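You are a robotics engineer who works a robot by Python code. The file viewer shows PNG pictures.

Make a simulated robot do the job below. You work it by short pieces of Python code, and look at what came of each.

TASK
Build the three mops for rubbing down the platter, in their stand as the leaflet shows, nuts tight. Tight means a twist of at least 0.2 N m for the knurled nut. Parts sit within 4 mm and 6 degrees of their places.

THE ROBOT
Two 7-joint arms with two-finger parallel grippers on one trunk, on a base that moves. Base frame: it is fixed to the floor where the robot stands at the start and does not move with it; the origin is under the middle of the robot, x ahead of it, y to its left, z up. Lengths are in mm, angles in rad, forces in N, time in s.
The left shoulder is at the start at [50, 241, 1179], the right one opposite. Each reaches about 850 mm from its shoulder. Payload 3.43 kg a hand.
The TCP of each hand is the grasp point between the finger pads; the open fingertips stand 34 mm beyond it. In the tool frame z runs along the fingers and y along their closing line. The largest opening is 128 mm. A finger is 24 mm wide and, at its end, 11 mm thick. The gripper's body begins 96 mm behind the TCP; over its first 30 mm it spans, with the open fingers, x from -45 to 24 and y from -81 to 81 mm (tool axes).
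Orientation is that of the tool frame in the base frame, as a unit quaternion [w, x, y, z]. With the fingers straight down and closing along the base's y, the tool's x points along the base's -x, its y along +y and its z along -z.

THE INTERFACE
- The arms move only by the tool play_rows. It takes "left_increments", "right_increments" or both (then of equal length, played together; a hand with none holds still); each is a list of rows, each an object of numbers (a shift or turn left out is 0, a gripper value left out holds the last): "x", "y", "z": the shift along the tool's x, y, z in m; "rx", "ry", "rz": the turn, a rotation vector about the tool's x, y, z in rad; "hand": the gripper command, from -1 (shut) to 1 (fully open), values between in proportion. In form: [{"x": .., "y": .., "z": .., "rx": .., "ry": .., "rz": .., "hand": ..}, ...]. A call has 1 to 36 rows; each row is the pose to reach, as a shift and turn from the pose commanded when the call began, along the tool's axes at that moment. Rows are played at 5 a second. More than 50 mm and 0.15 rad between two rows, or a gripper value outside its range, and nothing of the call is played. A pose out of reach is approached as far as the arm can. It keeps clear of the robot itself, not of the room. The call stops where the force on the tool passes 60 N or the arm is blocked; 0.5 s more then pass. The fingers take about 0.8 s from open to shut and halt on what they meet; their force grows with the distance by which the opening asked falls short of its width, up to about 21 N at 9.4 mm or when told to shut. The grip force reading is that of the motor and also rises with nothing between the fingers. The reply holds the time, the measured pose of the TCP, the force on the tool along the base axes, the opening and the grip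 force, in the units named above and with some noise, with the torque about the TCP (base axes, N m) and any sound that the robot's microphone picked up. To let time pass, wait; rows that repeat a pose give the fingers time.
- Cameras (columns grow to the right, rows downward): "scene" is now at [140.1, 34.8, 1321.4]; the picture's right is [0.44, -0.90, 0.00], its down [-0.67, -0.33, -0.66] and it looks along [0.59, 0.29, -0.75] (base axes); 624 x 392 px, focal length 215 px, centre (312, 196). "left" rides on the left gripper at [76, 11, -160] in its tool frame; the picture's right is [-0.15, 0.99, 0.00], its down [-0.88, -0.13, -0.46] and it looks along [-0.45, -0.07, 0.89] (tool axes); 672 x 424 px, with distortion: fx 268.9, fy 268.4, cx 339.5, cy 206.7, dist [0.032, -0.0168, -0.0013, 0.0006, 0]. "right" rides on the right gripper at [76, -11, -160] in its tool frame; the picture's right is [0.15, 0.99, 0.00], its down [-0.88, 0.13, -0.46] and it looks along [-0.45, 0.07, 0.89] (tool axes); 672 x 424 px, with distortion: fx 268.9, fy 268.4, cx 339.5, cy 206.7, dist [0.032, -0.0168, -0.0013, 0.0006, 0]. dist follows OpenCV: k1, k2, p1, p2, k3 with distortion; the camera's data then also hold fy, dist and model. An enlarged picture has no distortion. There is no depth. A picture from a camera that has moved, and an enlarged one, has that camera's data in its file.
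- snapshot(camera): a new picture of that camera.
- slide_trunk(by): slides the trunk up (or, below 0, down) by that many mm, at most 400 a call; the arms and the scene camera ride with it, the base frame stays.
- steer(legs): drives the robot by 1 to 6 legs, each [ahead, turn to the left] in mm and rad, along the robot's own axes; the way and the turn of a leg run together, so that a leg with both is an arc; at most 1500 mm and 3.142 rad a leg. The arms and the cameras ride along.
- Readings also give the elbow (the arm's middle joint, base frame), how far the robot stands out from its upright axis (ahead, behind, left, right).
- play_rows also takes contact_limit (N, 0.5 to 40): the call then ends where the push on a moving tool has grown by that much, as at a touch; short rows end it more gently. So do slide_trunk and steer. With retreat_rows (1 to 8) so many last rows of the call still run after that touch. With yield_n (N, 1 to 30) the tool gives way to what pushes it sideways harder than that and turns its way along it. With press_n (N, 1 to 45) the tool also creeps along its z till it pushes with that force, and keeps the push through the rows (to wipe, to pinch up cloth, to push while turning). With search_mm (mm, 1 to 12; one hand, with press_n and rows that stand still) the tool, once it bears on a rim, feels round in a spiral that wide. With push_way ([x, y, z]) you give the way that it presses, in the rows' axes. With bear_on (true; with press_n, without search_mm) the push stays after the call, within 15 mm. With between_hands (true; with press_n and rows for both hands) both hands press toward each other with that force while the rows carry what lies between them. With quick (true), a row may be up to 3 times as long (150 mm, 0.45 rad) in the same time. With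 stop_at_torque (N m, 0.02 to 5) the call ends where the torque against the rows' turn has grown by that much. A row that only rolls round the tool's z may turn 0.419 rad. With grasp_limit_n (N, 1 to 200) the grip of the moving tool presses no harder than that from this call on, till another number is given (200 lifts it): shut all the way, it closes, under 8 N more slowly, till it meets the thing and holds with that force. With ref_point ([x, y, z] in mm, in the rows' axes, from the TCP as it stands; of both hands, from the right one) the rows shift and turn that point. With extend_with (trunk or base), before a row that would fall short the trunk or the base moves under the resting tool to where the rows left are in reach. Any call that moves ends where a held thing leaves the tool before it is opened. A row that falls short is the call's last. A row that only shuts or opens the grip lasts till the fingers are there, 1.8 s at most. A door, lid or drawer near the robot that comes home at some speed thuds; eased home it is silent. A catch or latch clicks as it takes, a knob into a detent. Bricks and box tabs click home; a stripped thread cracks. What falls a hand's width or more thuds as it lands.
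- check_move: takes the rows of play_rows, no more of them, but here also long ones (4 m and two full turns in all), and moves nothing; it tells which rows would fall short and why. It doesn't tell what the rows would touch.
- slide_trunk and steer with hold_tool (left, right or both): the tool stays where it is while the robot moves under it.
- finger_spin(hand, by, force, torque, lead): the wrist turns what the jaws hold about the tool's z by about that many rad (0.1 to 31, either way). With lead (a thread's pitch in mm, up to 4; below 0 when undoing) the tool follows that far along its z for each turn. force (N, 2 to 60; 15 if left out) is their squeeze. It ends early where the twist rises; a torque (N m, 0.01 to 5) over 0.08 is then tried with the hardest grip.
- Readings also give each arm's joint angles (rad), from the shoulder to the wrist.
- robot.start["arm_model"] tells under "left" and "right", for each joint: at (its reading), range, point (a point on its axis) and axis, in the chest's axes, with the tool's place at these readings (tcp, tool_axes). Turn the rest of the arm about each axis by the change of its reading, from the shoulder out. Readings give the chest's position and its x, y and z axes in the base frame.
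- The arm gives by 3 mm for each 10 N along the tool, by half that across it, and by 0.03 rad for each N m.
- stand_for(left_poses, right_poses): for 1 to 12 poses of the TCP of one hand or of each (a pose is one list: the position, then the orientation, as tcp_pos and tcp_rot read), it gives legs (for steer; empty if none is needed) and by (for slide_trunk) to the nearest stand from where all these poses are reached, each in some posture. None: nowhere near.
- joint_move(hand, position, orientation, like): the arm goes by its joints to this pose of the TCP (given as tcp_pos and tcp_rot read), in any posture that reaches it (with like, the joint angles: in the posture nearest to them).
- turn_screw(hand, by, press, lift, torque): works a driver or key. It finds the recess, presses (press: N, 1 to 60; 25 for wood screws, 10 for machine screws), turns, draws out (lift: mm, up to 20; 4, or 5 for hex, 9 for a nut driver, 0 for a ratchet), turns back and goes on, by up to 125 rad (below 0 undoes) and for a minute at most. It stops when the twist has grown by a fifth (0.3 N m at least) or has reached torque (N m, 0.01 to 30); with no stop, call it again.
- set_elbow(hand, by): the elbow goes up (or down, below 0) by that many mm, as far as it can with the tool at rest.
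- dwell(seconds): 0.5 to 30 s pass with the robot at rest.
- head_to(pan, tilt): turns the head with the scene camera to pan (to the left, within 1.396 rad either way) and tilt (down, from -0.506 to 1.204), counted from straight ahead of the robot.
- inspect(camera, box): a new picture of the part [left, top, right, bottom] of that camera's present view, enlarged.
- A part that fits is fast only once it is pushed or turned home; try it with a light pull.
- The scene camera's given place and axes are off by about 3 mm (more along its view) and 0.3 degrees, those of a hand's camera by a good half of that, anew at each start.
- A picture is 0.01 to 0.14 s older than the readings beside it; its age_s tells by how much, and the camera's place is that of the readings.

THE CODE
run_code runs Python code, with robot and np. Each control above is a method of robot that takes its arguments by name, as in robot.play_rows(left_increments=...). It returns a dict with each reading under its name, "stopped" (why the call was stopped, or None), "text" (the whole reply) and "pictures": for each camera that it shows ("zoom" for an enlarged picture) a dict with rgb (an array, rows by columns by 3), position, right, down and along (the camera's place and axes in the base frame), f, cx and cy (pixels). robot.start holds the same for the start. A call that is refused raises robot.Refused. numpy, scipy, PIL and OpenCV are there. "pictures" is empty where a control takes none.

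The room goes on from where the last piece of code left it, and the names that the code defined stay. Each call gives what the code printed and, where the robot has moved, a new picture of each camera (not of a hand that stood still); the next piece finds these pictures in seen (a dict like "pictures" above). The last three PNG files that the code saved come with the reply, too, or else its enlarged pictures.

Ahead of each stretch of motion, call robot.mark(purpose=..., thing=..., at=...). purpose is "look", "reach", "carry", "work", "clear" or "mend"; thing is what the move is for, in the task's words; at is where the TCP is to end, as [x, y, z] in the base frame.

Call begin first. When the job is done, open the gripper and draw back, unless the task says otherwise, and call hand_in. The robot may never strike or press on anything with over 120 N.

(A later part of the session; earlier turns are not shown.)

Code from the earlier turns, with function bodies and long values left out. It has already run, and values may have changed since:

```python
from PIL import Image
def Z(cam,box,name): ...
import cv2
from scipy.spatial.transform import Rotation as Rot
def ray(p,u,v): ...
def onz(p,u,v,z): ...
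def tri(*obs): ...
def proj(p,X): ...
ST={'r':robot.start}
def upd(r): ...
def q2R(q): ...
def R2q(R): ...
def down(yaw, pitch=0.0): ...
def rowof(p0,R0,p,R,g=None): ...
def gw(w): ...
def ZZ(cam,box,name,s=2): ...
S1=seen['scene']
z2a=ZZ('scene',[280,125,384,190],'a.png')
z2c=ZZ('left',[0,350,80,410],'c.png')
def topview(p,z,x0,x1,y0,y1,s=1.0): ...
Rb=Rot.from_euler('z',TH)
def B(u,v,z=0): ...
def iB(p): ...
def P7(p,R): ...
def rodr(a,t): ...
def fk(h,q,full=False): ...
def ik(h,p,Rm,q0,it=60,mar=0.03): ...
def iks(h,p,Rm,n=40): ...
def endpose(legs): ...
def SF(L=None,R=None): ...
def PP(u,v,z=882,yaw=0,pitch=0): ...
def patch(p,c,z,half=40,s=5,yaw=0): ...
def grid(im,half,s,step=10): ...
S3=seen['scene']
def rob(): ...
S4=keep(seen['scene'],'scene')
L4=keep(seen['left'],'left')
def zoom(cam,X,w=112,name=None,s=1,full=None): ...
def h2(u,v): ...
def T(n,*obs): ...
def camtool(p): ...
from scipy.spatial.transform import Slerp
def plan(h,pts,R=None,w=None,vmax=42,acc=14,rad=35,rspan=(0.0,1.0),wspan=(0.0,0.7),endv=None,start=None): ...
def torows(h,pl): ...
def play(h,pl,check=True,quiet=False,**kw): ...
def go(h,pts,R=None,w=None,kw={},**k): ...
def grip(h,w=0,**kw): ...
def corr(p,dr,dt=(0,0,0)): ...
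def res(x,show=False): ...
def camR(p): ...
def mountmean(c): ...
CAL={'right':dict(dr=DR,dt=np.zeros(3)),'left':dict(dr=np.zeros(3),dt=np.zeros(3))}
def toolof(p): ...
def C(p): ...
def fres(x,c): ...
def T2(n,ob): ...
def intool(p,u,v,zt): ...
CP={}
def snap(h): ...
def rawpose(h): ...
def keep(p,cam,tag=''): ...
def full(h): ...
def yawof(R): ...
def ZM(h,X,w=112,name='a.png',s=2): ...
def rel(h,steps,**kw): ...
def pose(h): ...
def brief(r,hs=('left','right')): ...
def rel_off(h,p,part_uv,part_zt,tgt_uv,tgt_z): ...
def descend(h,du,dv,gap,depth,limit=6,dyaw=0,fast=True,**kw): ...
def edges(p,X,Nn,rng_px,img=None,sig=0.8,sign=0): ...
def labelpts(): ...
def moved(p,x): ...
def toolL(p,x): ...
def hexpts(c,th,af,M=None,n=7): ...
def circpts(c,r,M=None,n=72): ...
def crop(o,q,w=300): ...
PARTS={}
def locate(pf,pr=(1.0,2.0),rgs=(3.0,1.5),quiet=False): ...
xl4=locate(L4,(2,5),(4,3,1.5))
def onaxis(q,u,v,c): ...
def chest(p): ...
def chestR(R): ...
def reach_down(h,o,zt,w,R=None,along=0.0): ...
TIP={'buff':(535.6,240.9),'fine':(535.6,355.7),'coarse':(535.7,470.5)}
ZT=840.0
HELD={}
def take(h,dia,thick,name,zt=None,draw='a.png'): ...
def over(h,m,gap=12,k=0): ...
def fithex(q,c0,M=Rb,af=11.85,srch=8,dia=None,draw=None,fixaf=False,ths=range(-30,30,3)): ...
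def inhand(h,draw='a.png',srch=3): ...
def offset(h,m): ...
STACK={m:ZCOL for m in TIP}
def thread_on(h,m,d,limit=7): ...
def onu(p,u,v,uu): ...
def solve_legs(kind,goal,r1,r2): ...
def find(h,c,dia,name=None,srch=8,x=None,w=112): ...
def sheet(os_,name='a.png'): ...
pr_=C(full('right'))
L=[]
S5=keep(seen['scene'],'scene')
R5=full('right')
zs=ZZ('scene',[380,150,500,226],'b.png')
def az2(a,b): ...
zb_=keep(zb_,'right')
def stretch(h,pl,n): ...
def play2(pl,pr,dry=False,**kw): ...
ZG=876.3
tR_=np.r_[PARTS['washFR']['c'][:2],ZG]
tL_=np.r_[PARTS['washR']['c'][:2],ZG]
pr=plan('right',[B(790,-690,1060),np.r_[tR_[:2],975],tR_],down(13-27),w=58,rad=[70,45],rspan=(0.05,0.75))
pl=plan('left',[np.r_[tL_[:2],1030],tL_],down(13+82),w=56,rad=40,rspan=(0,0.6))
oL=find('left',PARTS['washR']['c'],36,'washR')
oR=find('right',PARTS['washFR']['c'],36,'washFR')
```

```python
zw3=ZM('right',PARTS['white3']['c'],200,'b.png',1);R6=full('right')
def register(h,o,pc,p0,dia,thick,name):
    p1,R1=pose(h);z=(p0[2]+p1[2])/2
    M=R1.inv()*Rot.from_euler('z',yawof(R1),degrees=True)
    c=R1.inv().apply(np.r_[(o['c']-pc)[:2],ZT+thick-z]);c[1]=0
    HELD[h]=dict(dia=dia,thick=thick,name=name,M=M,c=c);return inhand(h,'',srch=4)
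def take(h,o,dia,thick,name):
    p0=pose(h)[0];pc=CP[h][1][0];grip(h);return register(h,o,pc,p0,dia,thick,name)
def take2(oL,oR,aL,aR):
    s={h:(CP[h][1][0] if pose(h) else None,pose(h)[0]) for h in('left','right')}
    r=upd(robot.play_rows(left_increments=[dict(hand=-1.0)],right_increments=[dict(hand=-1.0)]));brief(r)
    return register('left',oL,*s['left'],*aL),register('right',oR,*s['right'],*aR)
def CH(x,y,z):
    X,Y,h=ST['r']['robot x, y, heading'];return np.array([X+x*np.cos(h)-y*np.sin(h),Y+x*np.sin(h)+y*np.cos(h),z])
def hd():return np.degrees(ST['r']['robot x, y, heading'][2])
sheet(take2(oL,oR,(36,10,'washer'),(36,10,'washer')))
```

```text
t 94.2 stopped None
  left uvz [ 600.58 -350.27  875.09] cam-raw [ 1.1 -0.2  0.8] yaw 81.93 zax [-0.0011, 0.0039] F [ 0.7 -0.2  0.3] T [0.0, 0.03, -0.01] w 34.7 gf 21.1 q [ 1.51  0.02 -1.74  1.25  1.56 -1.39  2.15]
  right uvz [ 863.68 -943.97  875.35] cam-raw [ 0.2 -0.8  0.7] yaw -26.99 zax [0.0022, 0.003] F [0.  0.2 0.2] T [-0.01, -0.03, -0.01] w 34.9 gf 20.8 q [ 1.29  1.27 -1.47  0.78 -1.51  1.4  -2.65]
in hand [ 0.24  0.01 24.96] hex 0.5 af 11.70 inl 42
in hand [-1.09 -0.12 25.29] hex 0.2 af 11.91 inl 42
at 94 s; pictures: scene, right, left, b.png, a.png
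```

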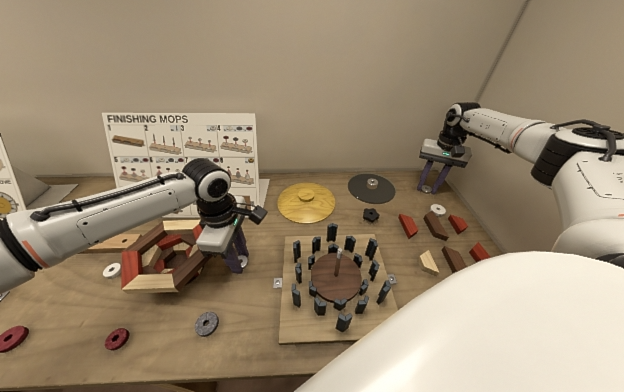

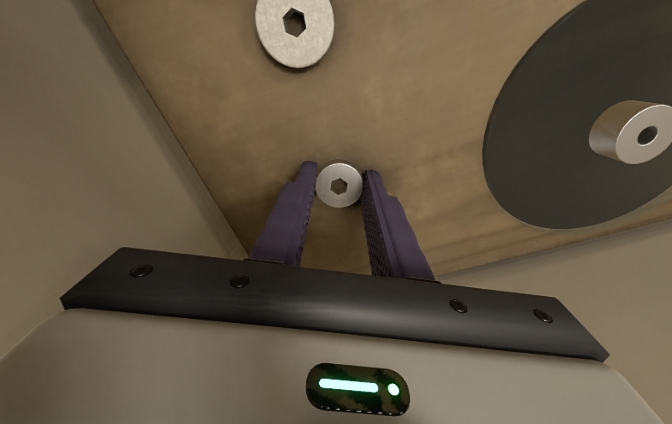

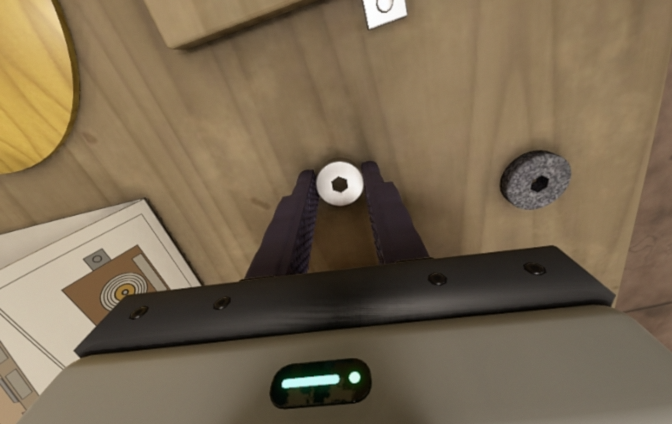

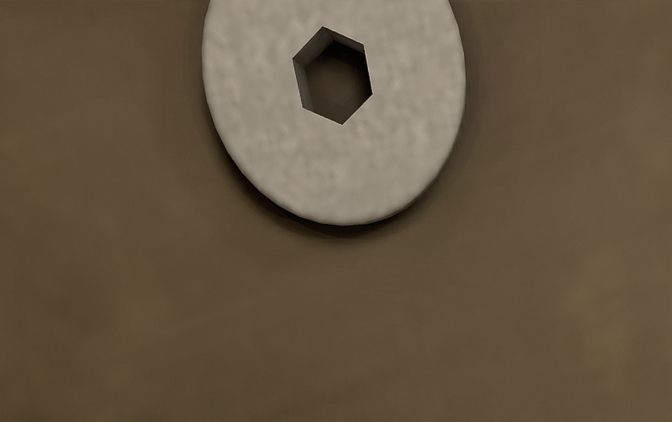

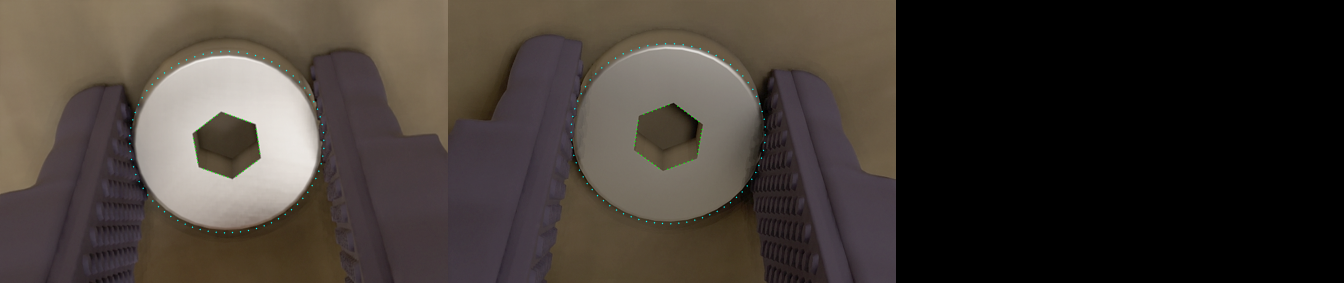

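```python
HELD['left']['c'][2]+=0.7
pL,pR=pose('left')[0],pose('right')[0]
robot.mark(purpose='carry',thing='two washers',at=B(535.6,241,1010).tolist())
pr=plan('right',[np.r_[pR[:2],975],B(790,-690,1060),CH(350,-200,1060)],down(hd()),rad=[45,70],rspan=(0.25,0.95))
pl=plan('left',[np.r_[pL[:2],1040],CH(350,130,1060)],down(hd()),rad=40,rspan=(0.4,1))
r=play2(pl,pr)
legs=solve_legs(1,np.array([187,385,0.]),90,75);print(legs)
r=upd(robot.steer(legs=legs));print(r['stopped'],rob(),r['stands out']);brief(r)
r=upd(robot.head_to(pan=0.0,tilt=0.9))
```

```text
t 98.3 stopped None
  left uvz [ 405.94 -262.37 1060.86] cam-raw [0.3 0.1 0.1] yaw 29.50 zax [-0.007, -0.0037] F [ 0.3 -0.1 -0.6] T [0.0, 0.03, 0.0] w 34.7 gf 20.6 q [ 1.79  0.67 -1.43  2.1   1.87 -1.72  1.45]
  right uvz [ 568.16 -548.9  1060.01] cam-raw [0.5 0.7 0.6] yaw 29.51 zax [-0.001, -0.0038] F [-0.7 -0.7 -0.4] T [-0.05, -0.02, 0.0] w 34.9 gf 20.4 q [ 1.73  0.92 -1.36  2.17 -1.29  1.79 -1.84]
elbows [ 215.45  -35.89 1241.3 ] [ 619.73 -838.19 1224.3 ]
[[-95.67020852234889, 1.0630023169149876], [937.0240680647694, 0.0], [118.35821356167936, -1.5781095141557249]]
None (np.float64(191.38414870847396), np.float64(385.32375688910315), np.float64(0.4645081855743456)) [394.0, 280.0, 483.0, 539.0]
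t 109.8 stopped None
  left uvz [ 537.4   516.2  1061.27] cam-raw [-1.8  0.3 -0.3] yaw 0.21 zax [0.0004, -0.0049] F [-0.4  0.9 -0.3] T [0.0, 0.01, 0.03] w 34.7 gf 21.0 q [ 1.78  0.68 -1.43  2.1   1.86 -1.72  1.45]
  right uvz [ 539.65  186.76 1058.91] cam-raw [ 1.7 -0.  -1.8] yaw 0.13 zax [-0.0047, -0.0018] F [0.2 0.1 0.4] T [-0.02, -0.03, 0.0] w 34.9 gf 21.0 q [ 1.73  0.92 -1.36  2.17 -1.29  1.79 -1.84]
at 111 s; pictures: scene, right, left
```

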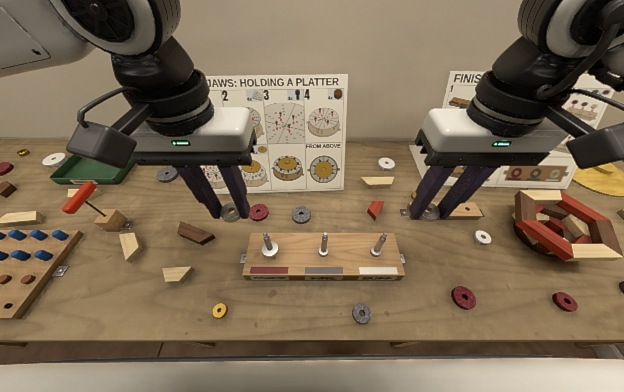

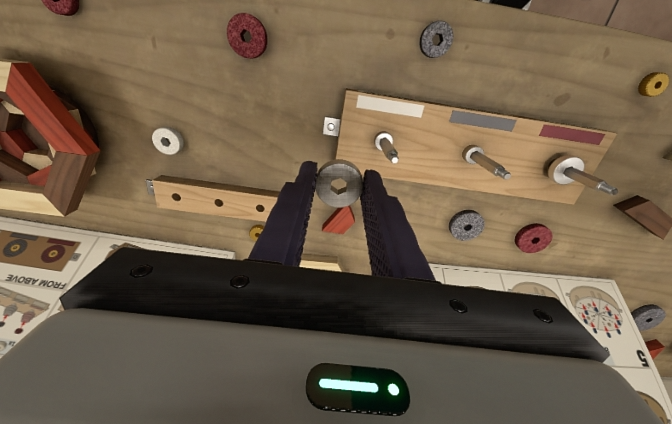

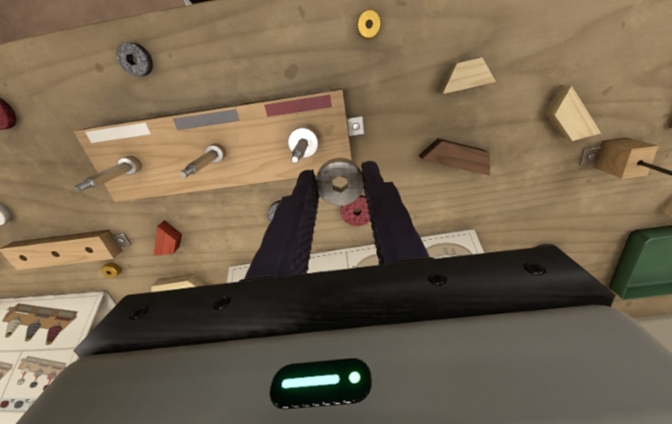

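```python
def truepose(h):
    pf=full(h);x=locate(pf,(1.5,4),quiet=True);return toolL(pf,x)
def fix(h,tg,Rg):
    """shift a target by the present difference between read and label-fitted pose"""
    p0,R0=pose(h);tp,tR=truepose(h);d=p0-tp;dR=R0*tR.inv()
    if np.linalg.norm(d)>4 or dR.magnitude()>0.015:return tg,Rg
    return tg+d,dR*Rg
def put(h,m,name='a.png'):
    o=inhand(h,'');d=offset(h,m);assert max(abs(d[0]),abs(d[1]))<5 and abs(d[3])<4 and 5<d[2]<20
    e=thread_on(h,m,d);z=ZM(h,B(*TIP[m],STACK[m]+20),140,None);zs=ZM('scene',B(*TIP[m],915),80,None)
    Image.fromarray(np.hstack([cv2.resize(o['im'],(504,318)),cv2.resize(z['rgb'],(504,318)),cv2.resize(zs['rgb'],(504,318))])).save(name)
    return e
inhand('right','');tg,Rg=fix('right',*over('right','buff'))
robot.mark(purpose='carry',thing='washer',at=tg.tolist())
r=go('right',[tg+[0,0,22],tg],Rg,vmax=25,acc=10,rad=20)
e=put('right','buff')
```

```text
in hand [-1.07 -0.12 25.29] hex 0.1 af 11.96 inl 38
t 112.6 stopped None
  right uvz [ 534.86  239.1  1009.9 ] cam-raw [ 0.9  1.4 -0.4] yaw 0.05 zax [0.0043, 0.0037] F [0.1 0.6 0.4] T [0.01, -0.01, 0.03] w 34.9 gf 21.1 q [ 1.64  0.77 -1.43  2.2  -1.43  1.69 -1.69]
in hand [-1.07 -0.11 25.29] hex 0.1 af 11.97 inl 41
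locate [-0.28  0.7   0.23] mrad [-1.45  0.87  1.85] inl 156 rms 0.13
part [536.01 240.37 984.56] offset du -0.41 dv 0.53 gap 12.6 dyaw -0.2 tilt [-0.003, 0.001]
t 117.4 stopped stopped in row 20 (right hand): the force on the tool changed by as much as was asked; the commanded pose now lies on the row's line, as far along as the tool got
  right uvz [534.72 241.18 924.31] cam-raw [ 0.7 -1.   0.8] yaw -0.38 zax [0.0048, 0.0035] F [-0.4 -0.7 -0.2] T [0.0, 0.02, -0.01] w 34.9 gf 20.9 q [ 1.48  0.77 -1.58  2.22 -1.67  1.55 -1.68]
>> ["stopped in row 20 (right hand): the force on the tool changed by as much as was asked; the commanded pose now lies on the row's line, as far along as the tool got"]
went 85.58508560521864 of 85.05773273179068
at 117 s; pictures: scene, right, a.png
```

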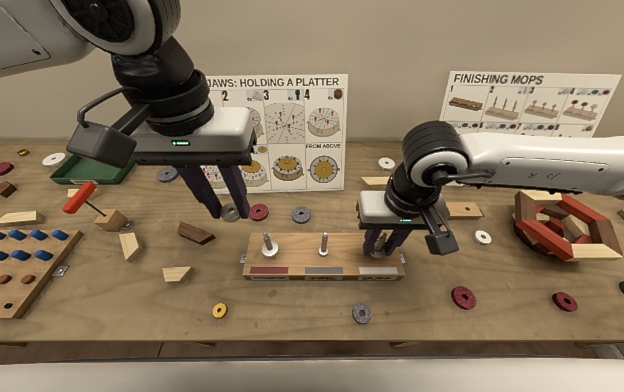

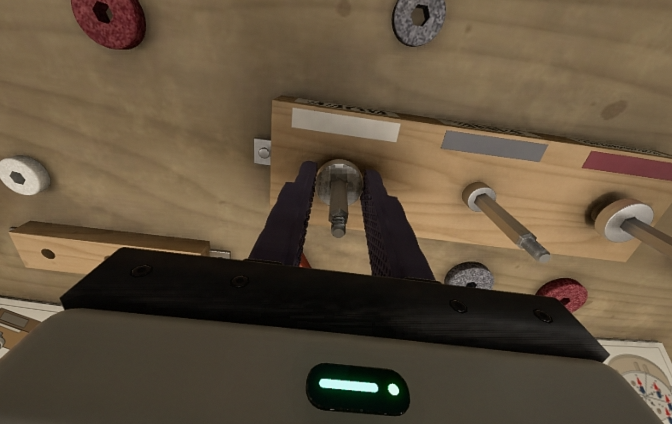

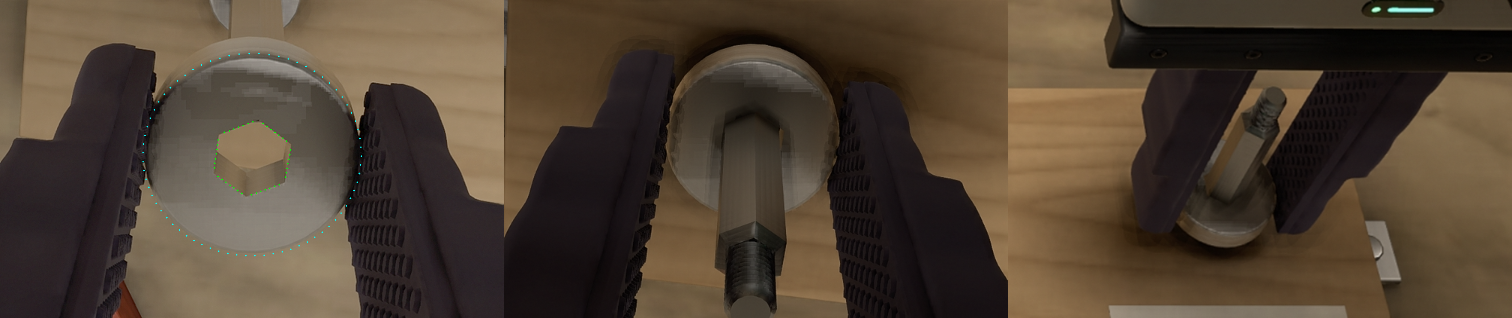

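```python
STACK['buff']+=10
robot.mark(purpose='clear',thing='washer',at=B(540,120,1060).tolist())
grip('right',58);p0=pose('right')[0]
inhand('left','');tg,Rg=fix('left',*over('left','fine'))
robot.mark(purpose='carry',thing='washer',at=tg.tolist())
r=play2(plan('left',[tg+[0,0,30],tg],Rg,vmax=30,acc=10,rad=25),plan('right',[p0+[0,0,105],B(540,120,1060)],down(13),rad=25))
e=put('left','fine')
```

```text
t 117.9 stopped None
  right uvz [534.75 241.12 924.31] cam-raw [ 0.8 -0.9  0.8] yaw -0.38 zax [0.0047, 0.0035] F [-0.4 -0.2  0.5] T [0.02, 0.0, 0.02] w 57.9 gf 0.0 q [ 1.48  0.77 -1.58  2.22 -1.67  1.55 -1.68]
in hand [-0.03 -0.02 25.66] hex 0.5 af 11.90 inl 41
t 120.3 stopped None
  left uvz [ 534.49  356.22 1009.1 ] cam-raw [0.1 0.7 0. ] yaw -0.26 zax [-0.0007, -0.0015] F [0.9 0.4 0.8] T [-0.04, -0.02, 0.01] w 34.7 gf 20.9 q [ 1.73  0.15 -1.54  1.82  1.74 -1.58  1.66]
  right uvz [ 539.94  119.58 1060.56] cam-raw [-1.1 -0.4 -0.5] yaw 0.18 zax [0.0022, -0.0011] F [ 0.6  0.2 -0.2] T [0.0, -0.01, 0.01] w 57.9 gf 0.1 q [ 1.71  1.14 -1.33  2.18 -1.31  1.83 -2.05]
elbows [ 543.05  655.85 1237.4 ] [ 388.4  -126.51 1211.9 ]
in hand [-0.05 -0.03 25.66] hex 0.4 af 11.90 inl 41
locate [ 0.2  -0.5  -0.74] mrad [-0.57 -0.07 -1.44] inl 156 rms 0.09
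part [534.75 355.79 982.71] offset du 0.85 dv -0.09 gap 10.7 dyaw -0.0 tilt [0.005, 0.003]
t 124.6 stopped None
  left uvz [535.63 356.26 924.45] cam-raw [-2.4  1.6  0.1] yaw -0.29 zax [0.0001, -0.0004] F [-1.5  1.6  6.2] T [0.09, 0.04, -0.01] w 34.7 gf 21.0 q [ 1.59  0.14 -1.67  1.83  1.56 -1.47  1.67]
went 84.65315059440627 of 83.21047728872975
at 125 s; pictures: scene, right, left, a.png
```

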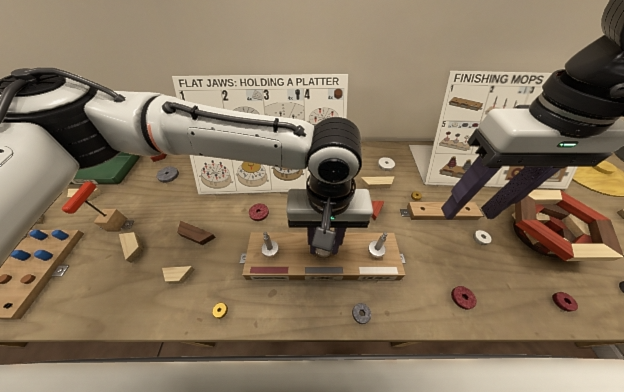

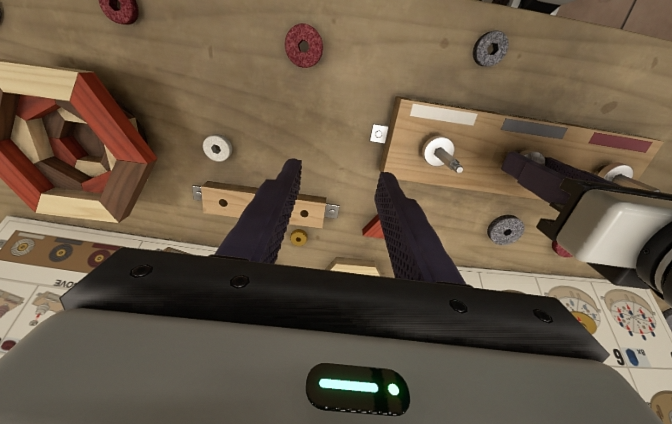

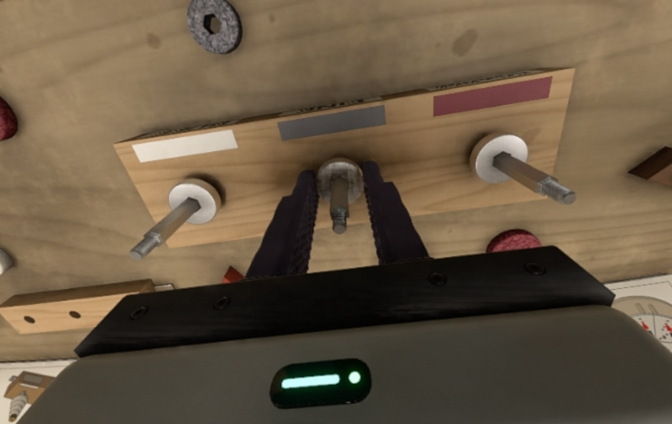

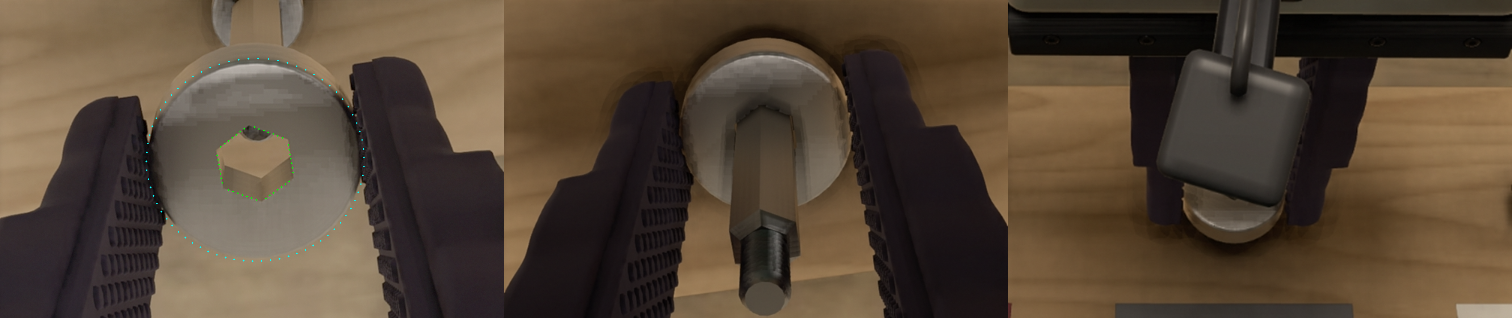

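```python
STACK['fine']+=10
ps=keep(robot.snapshot(camera='scene')['pictures']['scene'],'scene');xs=locate(ps,(3,6),(4,3,1.5));qs=moved(ps,xs)
L=[]
o=find('scene',onz(qs,168,174,852),60,'grey1',x=xs,w=104);L.append(o);PARTS['grey1']=o
o=find('scene',onz(qs,386,162,852),51,'white2',x=xs,w=104);L.append(o);PARTS['white2']=o
sheet(L)
q4=moved(C(L4),xl4)
for n,u,v in(('grey1',360,214),('white1',567,216),('red1',651,184),('nutF',632,221)):print(n,iB(onz(q4,u,v,852)))
print('leaflet1 left edge',iB(onz(q4,291,186,840)),iB(tri((qs,173,76),(S1,163,48))[0]),iB(tri((qs,173,76),(S4,136,76),(S3,388,154))[0]))
def topv(p,z,u0,u1,v0,v1,s=1.5):
    us=np.arange(u1,u0,-1/s);vs=np.arange(v1,v0,-1/s);U,V=np.meshgrid(us,vs,indexing='ij')
    P=Rb.apply(np.c_[U.ravel(),V.ravel(),np.full(U.size,z)]);uv=proj(p,P).astype(np.float32).reshape(U.shape+(2,))
    uv[((P-np.array(p['position']))@np.array(p['along'])).reshape(U.shape)<1]=-10
    im=cv2.remap(p['rgb'],uv[...,0],uv[...,1],cv2.INTER_CUBIC)
    for u in range(int(np.ceil(u0/100))*100,u1,100):cv2.putText(im,str(u),(0,int((u1-u)*s)),0,0.4,(0,255,255));cv2.line(im,(0,int((u1-u)*s)),(30,int((u1-u)*s)),(0,255,255))
    for v in range(int(np.ceil(v0/100))*100,v1,100):cv2.putText(im,str(v),(int((v1-v)*s),22),0,0.4,(0,255,255));cv2.line(im,(int((v1-v)*s),0),(int((v1-v)*s),12),(0,255,255))
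    return im
Image.fromarray(topv(q4,850,450,1000,600,1500)).save('b.png')
```

```text
locate [-0.53 -6.92 -1.16] mrad [-1.43 -1.16 -3.54] inl 131 rms 0.14
grey1 scene [802.16 827.42 852.  ] hex 20.3 af 11.45 inl 34
white2 scene [851.42 139.55 852.  ] hex -21.4 af 11.49 inl 42
grey1 [801.54 829.15 852.  ]
white1 [ 866.23 1220.99  852.  ]
red1 [ 820.14 1356.48  852.  ]
nutF [ 897.23 1347.77  852.  ]
leaflet1 left edge [728.48 707.41 840.  ] [ 889.04  719.34 1097.87] [ 792.83  666.08 1134.53]
at 125 s; pictures: a.png, b.png
```

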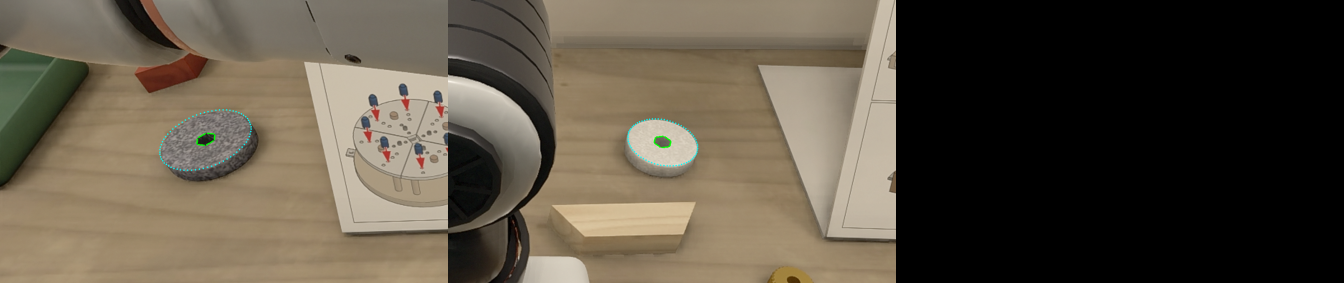

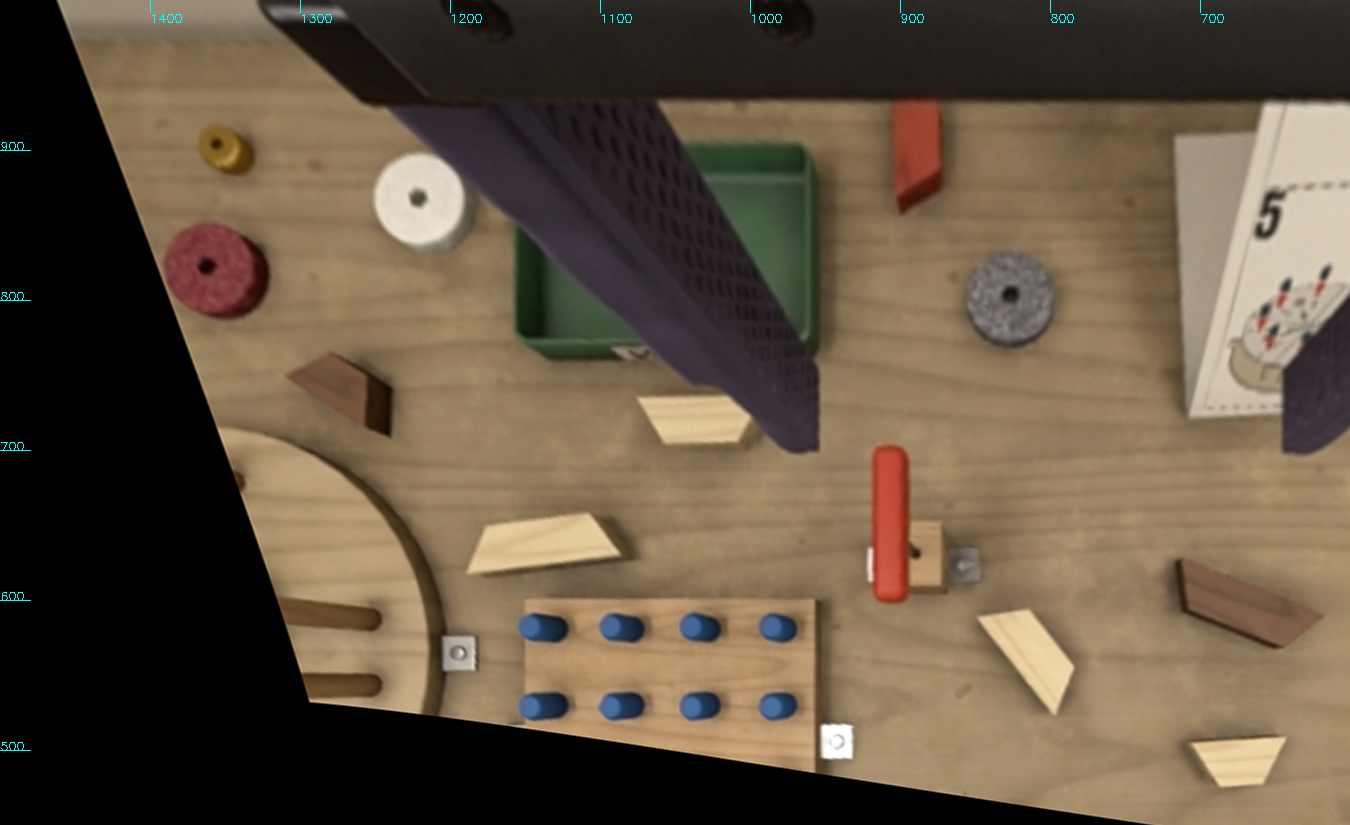

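```python
def chk(h,pl):
    t=robot.check_move(**{h+'_increments':torows(h,pl)})['text'];print(len(pl),t);return 'every row is in reach' in t
p0=pose('left')[0];tg=B(802,828.3,ZG)
pl=plan('left',[p0+[0,0,105],B(620,770,1045),B(790,826,965),tg],down(13+20.3),w=80,rad=[25,80,35],rspan=(0.2,0.75))
if chk('left',pl):
    robot.mark(purpose='clear',thing='washer',at=(p0+[0,0,105]).tolist())
    grip('left',60)
    robot.mark(purpose='reach',thing='large grey disc',at=tg.tolist())
    p0=pose('left')[0]
    r=go('left',[p0+[0,0,105],B(620,770,1045),B(790,826,965),tg],down(13+20.3),w=80,rad=[25,80,35],rspan=(0.2,0.75),wspan=(0.3,1))
    oL=find('left',np.r_[tg[:2],852],60,'grey1',w=140);sheet([oL]);print(iB(oL['c']-CP['left'][1][0]))
```

```text
22 every row is in reach
t 126.0 stopped None
  left uvz [535.63 356.17 924.51] cam-raw [-2.3  1.6  0. ] yaw -0.30 zax [-0.0004, -0.0005] F [ 0.5 -0.   0.7] T [-0.02, -0.01, -0.01] w 59.9 gf 0.0 q [ 1.59  0.15 -1.67  1.83  1.56 -1.47  1.67]
t 130.9 stopped None
  left uvz [803.79 826.25 875.28] cam-raw [-2.5  0.4  0.6] yaw 19.96 zax [0.001, 0.001] F [0.7 0.3 0.5] T [0.0, -0.02, 0.02] w 80.1 gf 0.0 q [ 1.41  0.53 -1.49  0.41  1.52 -1.44  0.22]
grey1 left [801.1  827.11 852.  ] hex 20.5 af 11.82 inl 42
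[ -1.42   0.68 -23.55]
at 131 s; pictures: scene, left, a.png
```

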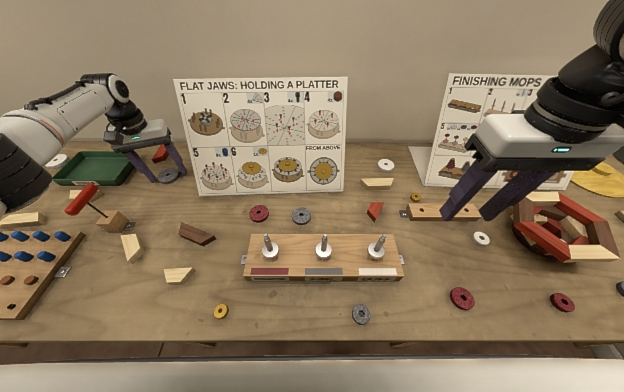

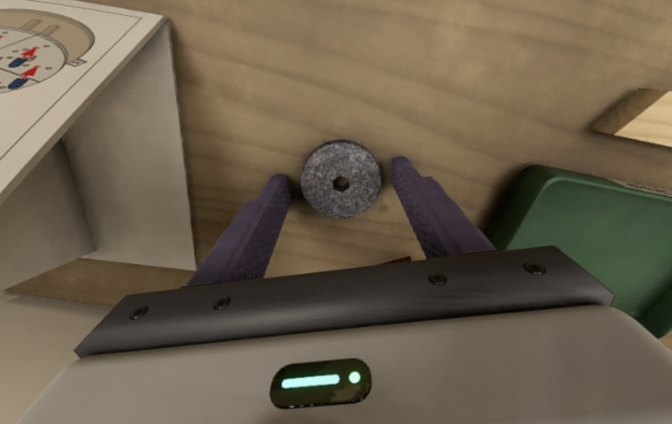

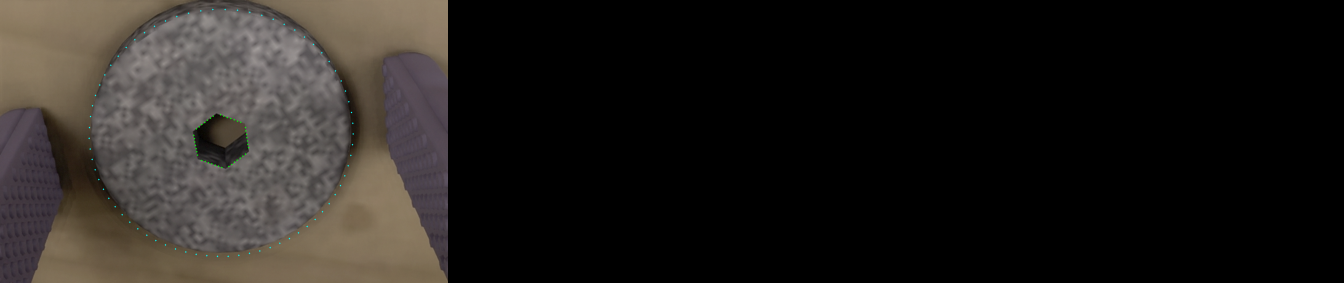

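```python
o=take('left',oL,60,12,'grey1')
tg,Rg=over('left','fine');p0=pose('left')[0]
robot.mark(purpose='carry',thing='large grey disc',at=tg.tolist())
r=go('left',[B(792,826,965),B(620,770,1035),tg+B(0,25,22),tg],Rg,rad=[35,80,15],rspan=(0.3,0.85))
e=put('left','fine')
```

```text
t 132.2 stopped None
  left uvz [803.71 826.69 875.11] cam-raw [-2.5  0.4  0.6] yaw 19.97 zax [0.0023, 0.0016] F [ 0.2 -0.4 -0.5] T [0.0, 0.04, 0.0] w 58.7 gf 20.3 q [ 1.41  0.53 -1.49  0.41  1.51 -1.44  0.22]
in hand [ 1.6  -0.06 23.19] hex 0.5 af 11.83 inl 42
t 136.6 stopped None
  left uvz [ 539.53  355.85 1009.09] cam-raw [-1.6  0.8 -0. ] yaw -0.42 zax [0.0029, -0.0007] F [0.7 0.1 0.1] T [-0.02, 0.03, -0.03] w 58.7 gf 20.9 q [ 1.65  0.14 -1.48  1.81  1.67 -1.65  1.66]
in hand [ 1.63 -0.06 23.19] hex 0.4 af 11.92 inl 42
locate [ 0.71 -0.66 -0.12] mrad [ 0.13 -0.38 -2.68] inl 156 rms 0.09
part [537.95 355.32 985.78] offset du -2.35 dv 0.38 gap 11.8 dyaw 0.1 tilt [-0.001, 0.002]
t 141.0 stopped stopped in row 18 (left hand): the force on the tool changed by as much as was asked; the commanded pose now lies on the row's line, as far along as the tool got
  left uvz [536.08 356.7  934.37] cam-raw [-0.8  0.9 -0.1] yaw -0.46 zax [0.0029, 0.0007] F [-0.  -0.2  0.1] T [0.01, 0.04, -0.02] w 58.7 gf 20.7 q [ 1.55  0.15 -1.61  1.83  1.53 -1.53  1.67]
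>> ["stopped in row 18 (left hand): the force on the tool changed by as much as was asked; the commanded pose now lies on the row's line, as far along as the tool got"]
went 74.71896878619327 of 74.28326042594279
at 141 s; pictures: scene, left, a.png
```

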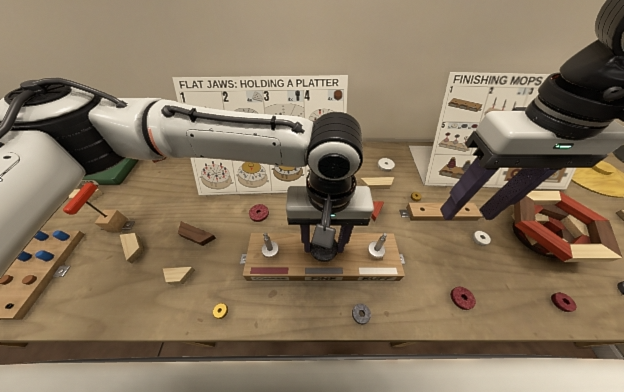

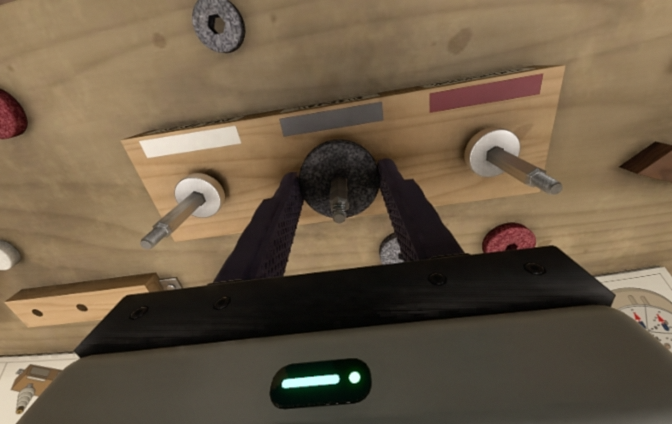

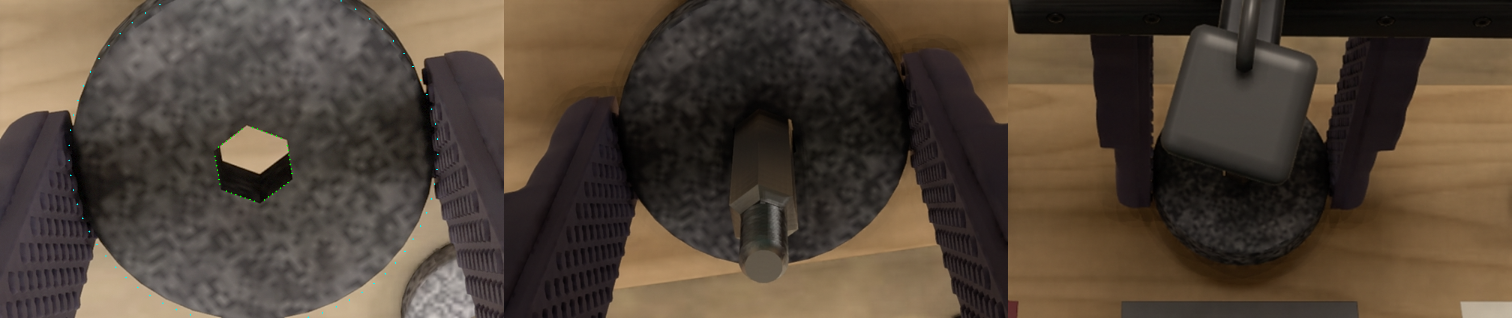

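```python
STACK['fine']+=12
SF(L=[PP(820,1356,877)],R=[PP(866,1221,877)])
tg=CH(360,170,1060)
robot.mark(purpose='clear',thing='large grey disc',at=tg.tolist())
grip('left',80);p0=pose('left')[0]
r=go('left',[np.r_[p0[:2],1035],tg],down(hd()),rad=25)
legs=solve_legs(1,np.array([222,1335,3.]),80,110);print(legs)
robot.mark(purpose='reach',thing='large red and white discs',at=B(820,1356,876).tolist())
r=upd(robot.steer(legs=legs));print(r['stopped'],rob(),r['stands out']);brief(r)
```

```text
legs: None
by: None
t 141.7 stopped None
  left uvz [536.08 356.76 934.31] cam-raw [-0.9  0.8 -0.2] yaw -0.45 zax [0.0028, 0.0007] F [-0.5 -0.1 -0.1] T [-0.03, -0.01, -0.02] w 79.8 gf 0.0 q [ 1.55  0.15 -1.61  1.83  1.53 -1.53  1.67]
t 144.3 stopped None
  left uvz [ 549.78  557.73 1059.52] cam-raw [0.2 0.8 0.2] yaw 0.48 zax [0.0012, -0.0027] F [-0.4  0.7  0. ] T [0.01, -0.01, 0.0] w 79.8 gf 0.1 q [ 1.68  0.8  -1.33  2.11  1.81 -1.8   1.35]
[[-124.5173324497736, 1.55646665562217], [920.0288495744161, 0.0], [166.3435372833385, -1.5122139753030772]]
None (np.float64(209.6046399656214), np.float64(1335.990566922118), np.float64(3.615776058793873)) [406.0, 280.0, 514.0, 578.0]
t 156.9 stopped None
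  left uvz [ 561.51 1528.96 1058.71] cam-raw [-1.4  0.3  1.4] yaw 3.78 zax [0.0024, -0.0024] F [-1.  -0.1 -0.8] T [-0.03, 0.03, -0.04] w 79.8 gf 0.1 q [ 1.68  0.8  -1.33  2.11  1.81 -1.8   1.35]
  right uvz [ 575.45 1091.76 1059.16] cam-raw [-2.5 -0.  -2.3] yaw 3.27 zax [-0.0047, -0.0015] F [ 0.1 -0.6  0.1] T [-0.02, 0.0, 0.0] w 57.9 gf 0.0 q [ 1.73  1.14 -1.37  2.18 -1.31  1.81 -2.05]
at 157 s; pictures: scene, right, left
```

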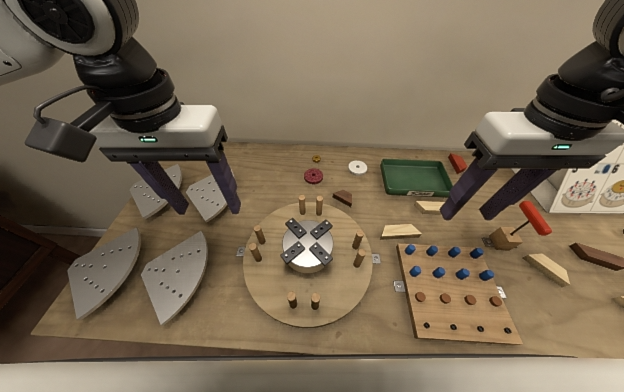

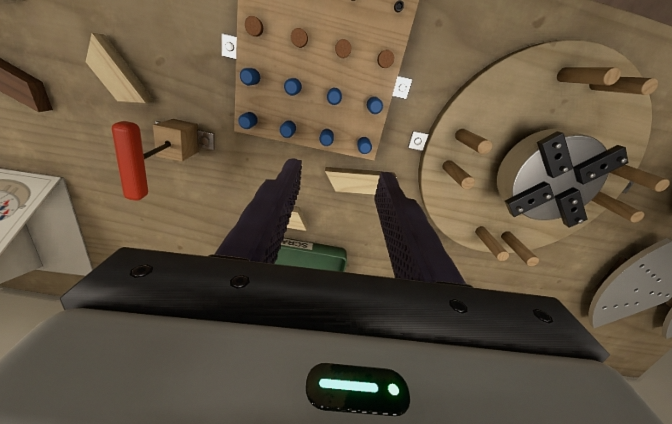

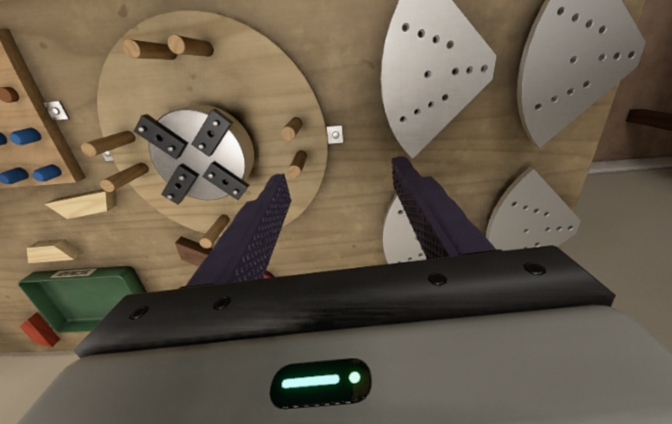

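```python
Rc=camR(ps);CAL['scene']=dict(dr=Rc.inv().apply(xs[3:]*0.001),dt=Rc.inv().apply(xs[:3]))
S6=keep(seen['scene'],'scene');qs=C(S6);L=[]
for n,u,v in(('red1',313.5,175),('white1',358,166)):
    PARTS[n]=find('scene',onz(qs,u,v,852),60,n,w=104);L.append(PARTS[n])
sheet(L);zn=keep(ZZ('scene',[290,145,394,210],'b.png'),'scene')
print('dowel',iB(tri((qs,302,198),(C(full('right')),530,259))[0]),'tray',iB(onz(qs,382,160,865)),iB(onz(qs,386,192,865)))
```

```text
red1 scene [ 820.52 1360.31  852.  ] hex 25.6 af 11.43 inl 41
white1 scene [ 865.45 1220.92  852.  ] hex 12.2 af 11.50 inl 42
dowel [ 676.8  1381.02  916.56] tray [ 886.38 1144.66  865.  ] [ 752.96 1152.7   865.  ]
at 157 s; pictures: a.png, b.png
```

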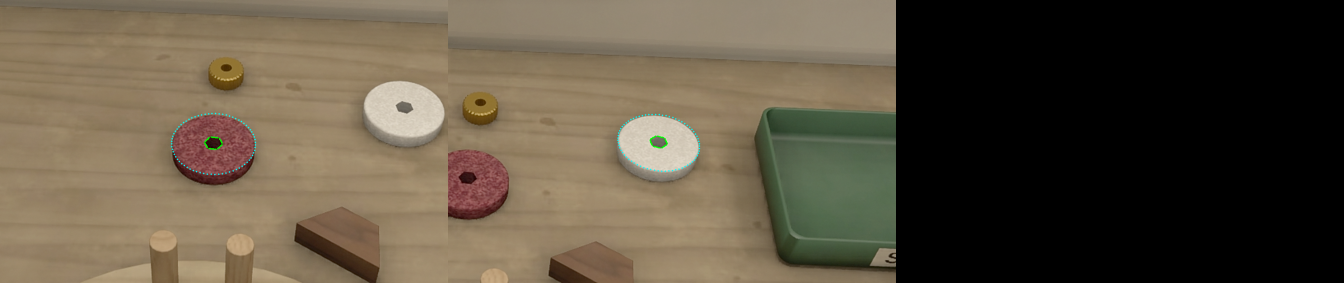

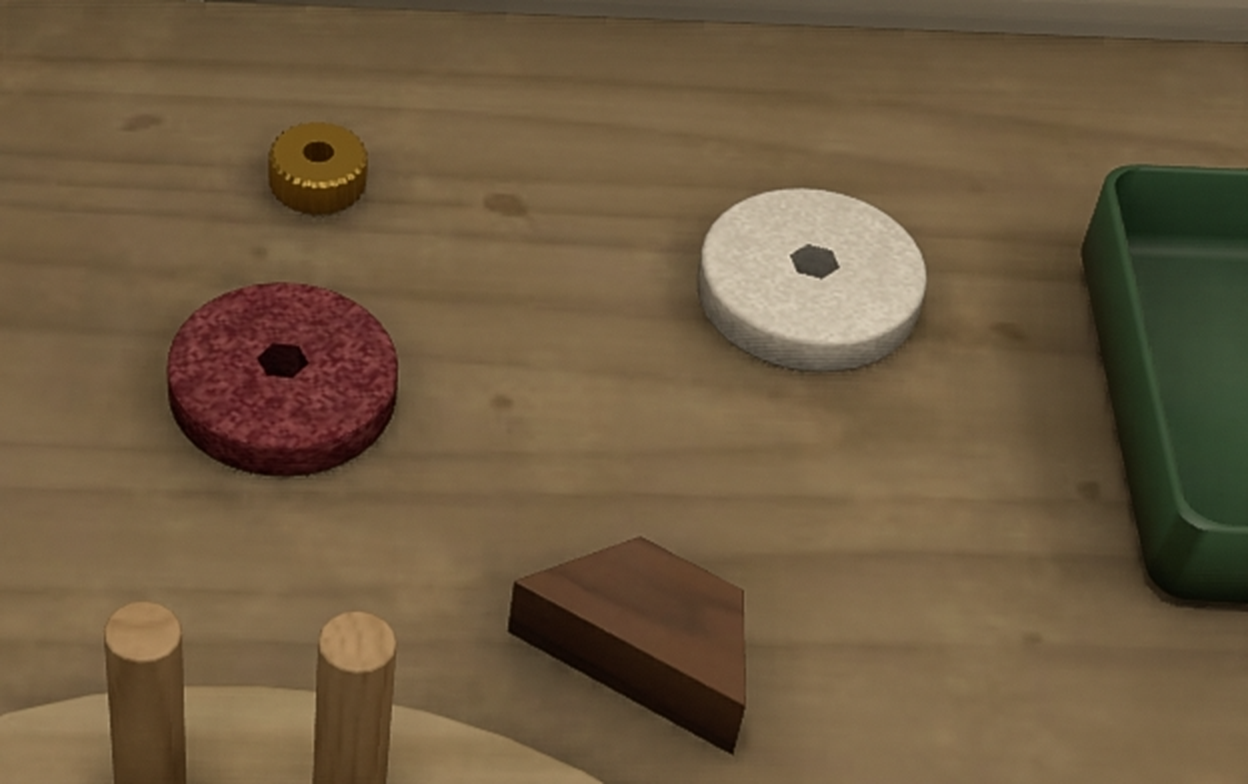

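```python
def gpose(c,yaw,pitch=0,lift=1.9):
    R=down(13+yaw,pitch);s=np.sin(np.radians(pitch));f=B(np.cos(np.radians(yaw)),np.sin(np.radians(yaw)),0)
    Tc=np.r_[c[:2],ZT+lift+12*abs(s)]+f*4*s
    return Tc-R.apply([0,0,34]),R
def check_at(h,n,dia,w=140):
    o=find(h,PARTS[n]['c'],dia,n,w=w);tp,tR=CP[h][1];d=tR.inv().apply(o['c']-tp);print('  in tool',d,'hex to hand %.1f'%((o['th']-(yawof(tR)-13)+30)%60-30))
    o['ok']=o['inl']>=30 and abs(d[1])<5 and abs(d[0])<5;sheet([o],'b.png');return o
tg,Rg=gpose(PARTS['red1']['c'],-34.4,8)
robot.mark(purpose='reach',thing='large red disc',at=tg.tolist())
r=go('left',[np.r_[tg[:2],1010]+B(-25,12,0),np.r_[tg[:2],930],tg],Rg,w=80,rad=[60,20],rspan=(0,0.7))
oL=check_at('left','red1',60)
```

```text
t 159.9 stopped None
  left uvz [ 815.31 1361.59  877.86] cam-raw [-0.   2.5  1.3] yaw -34.36 zax [0.115, -0.0806] F [ 0.8 -0.3 -0.2] T [-0.01, 0.0, 0.0] w 79.8 gf 0.1 q [ 1.39 -0.05 -1.5   0.73  1.38 -1.35  0.13]
red1 left [ 822.62 1361.94  852.  ] hex 25.1 af 11.90 inl 42
  in tool [-2.75  3.44 27.16] hex to hand -0.5
at 160 s; pictures: scene, left, b.png
```

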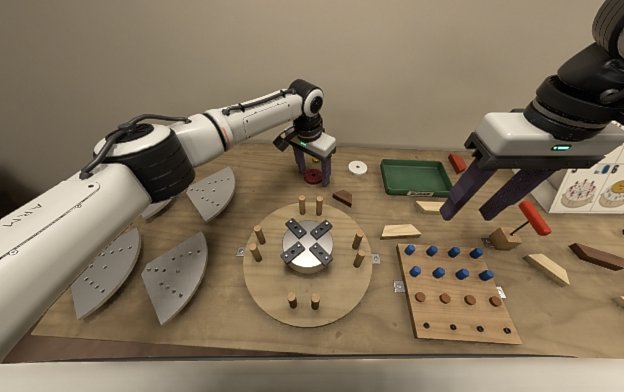

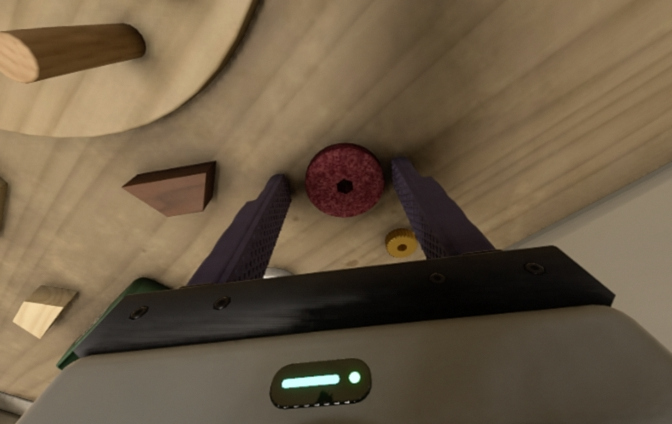

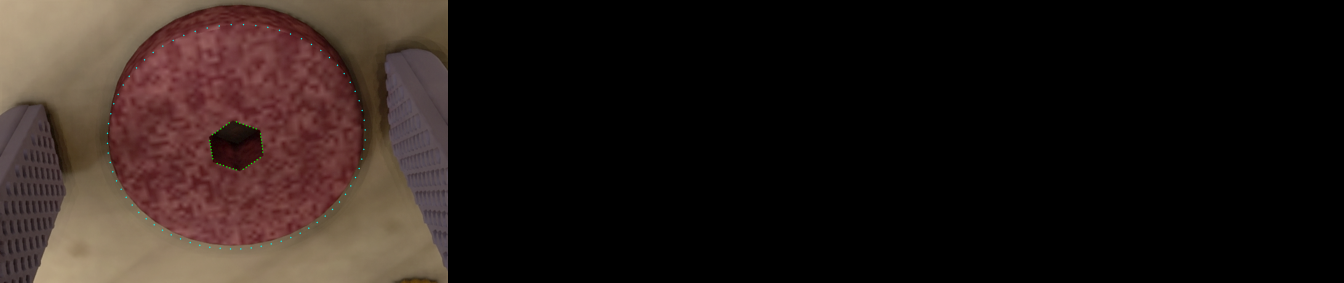

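```python
L7=full('left');zn2=ZM('left',B(897,1350,854),112,None)
o=take('left',oL,60,12,'red1');pL=pose('left')[0]
tg,Rg=gpose(PARTS['white1']['c']+B(1,0.5,0),12.2,5)
robot.mark(purpose='reach',thing='large white disc',at=tg.tolist())
pl=plan('left',[pL+B(-10,5,125),CH(345,150,1055)],down(hd(),8),rad=55,rspan=(0.3,1))
pr=plan('right',[np.r_[tg[:2],1010]+B(-25,-8,0),np.r_[tg[:2],930],tg],Rg,w=78,rad=[60,20],rspan=(0,0.7))
r=play2(pl,pr)
oR=check_at('right','white1',60)
```

```text
t 161.1 stopped None
  left uvz [ 815.35 1361.79  877.66] cam-raw [-0.   2.5  1.3] yaw -34.29 zax [0.1153, -0.0803] F [-0.1 -0.1 -0.7] T [-0.03, -0.02, -0.04] w 58.8 gf 21.2 q [ 1.39 -0.05 -1.5   0.73  1.37 -1.35  0.13]
in hand [-2.61 -0.11 26.38] hex -0.7 af 11.88 inl 42
t 164.4 stopped None
  left uvz [ 546.2  1508.95 1057.11] cam-raw [-1.5  1.1  1. ] yaw 3.62 zax [0.1415, 0.0086] F [1.2 0.1 0.7] T [0.01, -0.01, -0.03] w 58.8 gf 20.9 q [ 1.71  0.77 -1.32  2.27  1.73 -1.76  1.51]
  right uvz [ 862.87 1220.31  876.41] cam-raw [-0.2 -1.3 -1.2] yaw 12.20 zax [0.0858, 0.019] F [-0.4  1.   0.2] T [-0.04, -0.01, -0.01] w 77.7 gf 0.1 q [ 1.43  0.22 -1.55  0.74 -1.69  1.38 -2.77]
elbows [ 467.24 1796.23 1226.3 ] [ 584.14 1067.66 1146.7 ]
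white1 right [ 866.5  1219.62  852.  ] hex 11.9 af 11.85 inl 42
  in tool [-1.53 -0.82 24.04] hex to hand -0.3
at 164 s; pictures: scene, right, left, b.png
```

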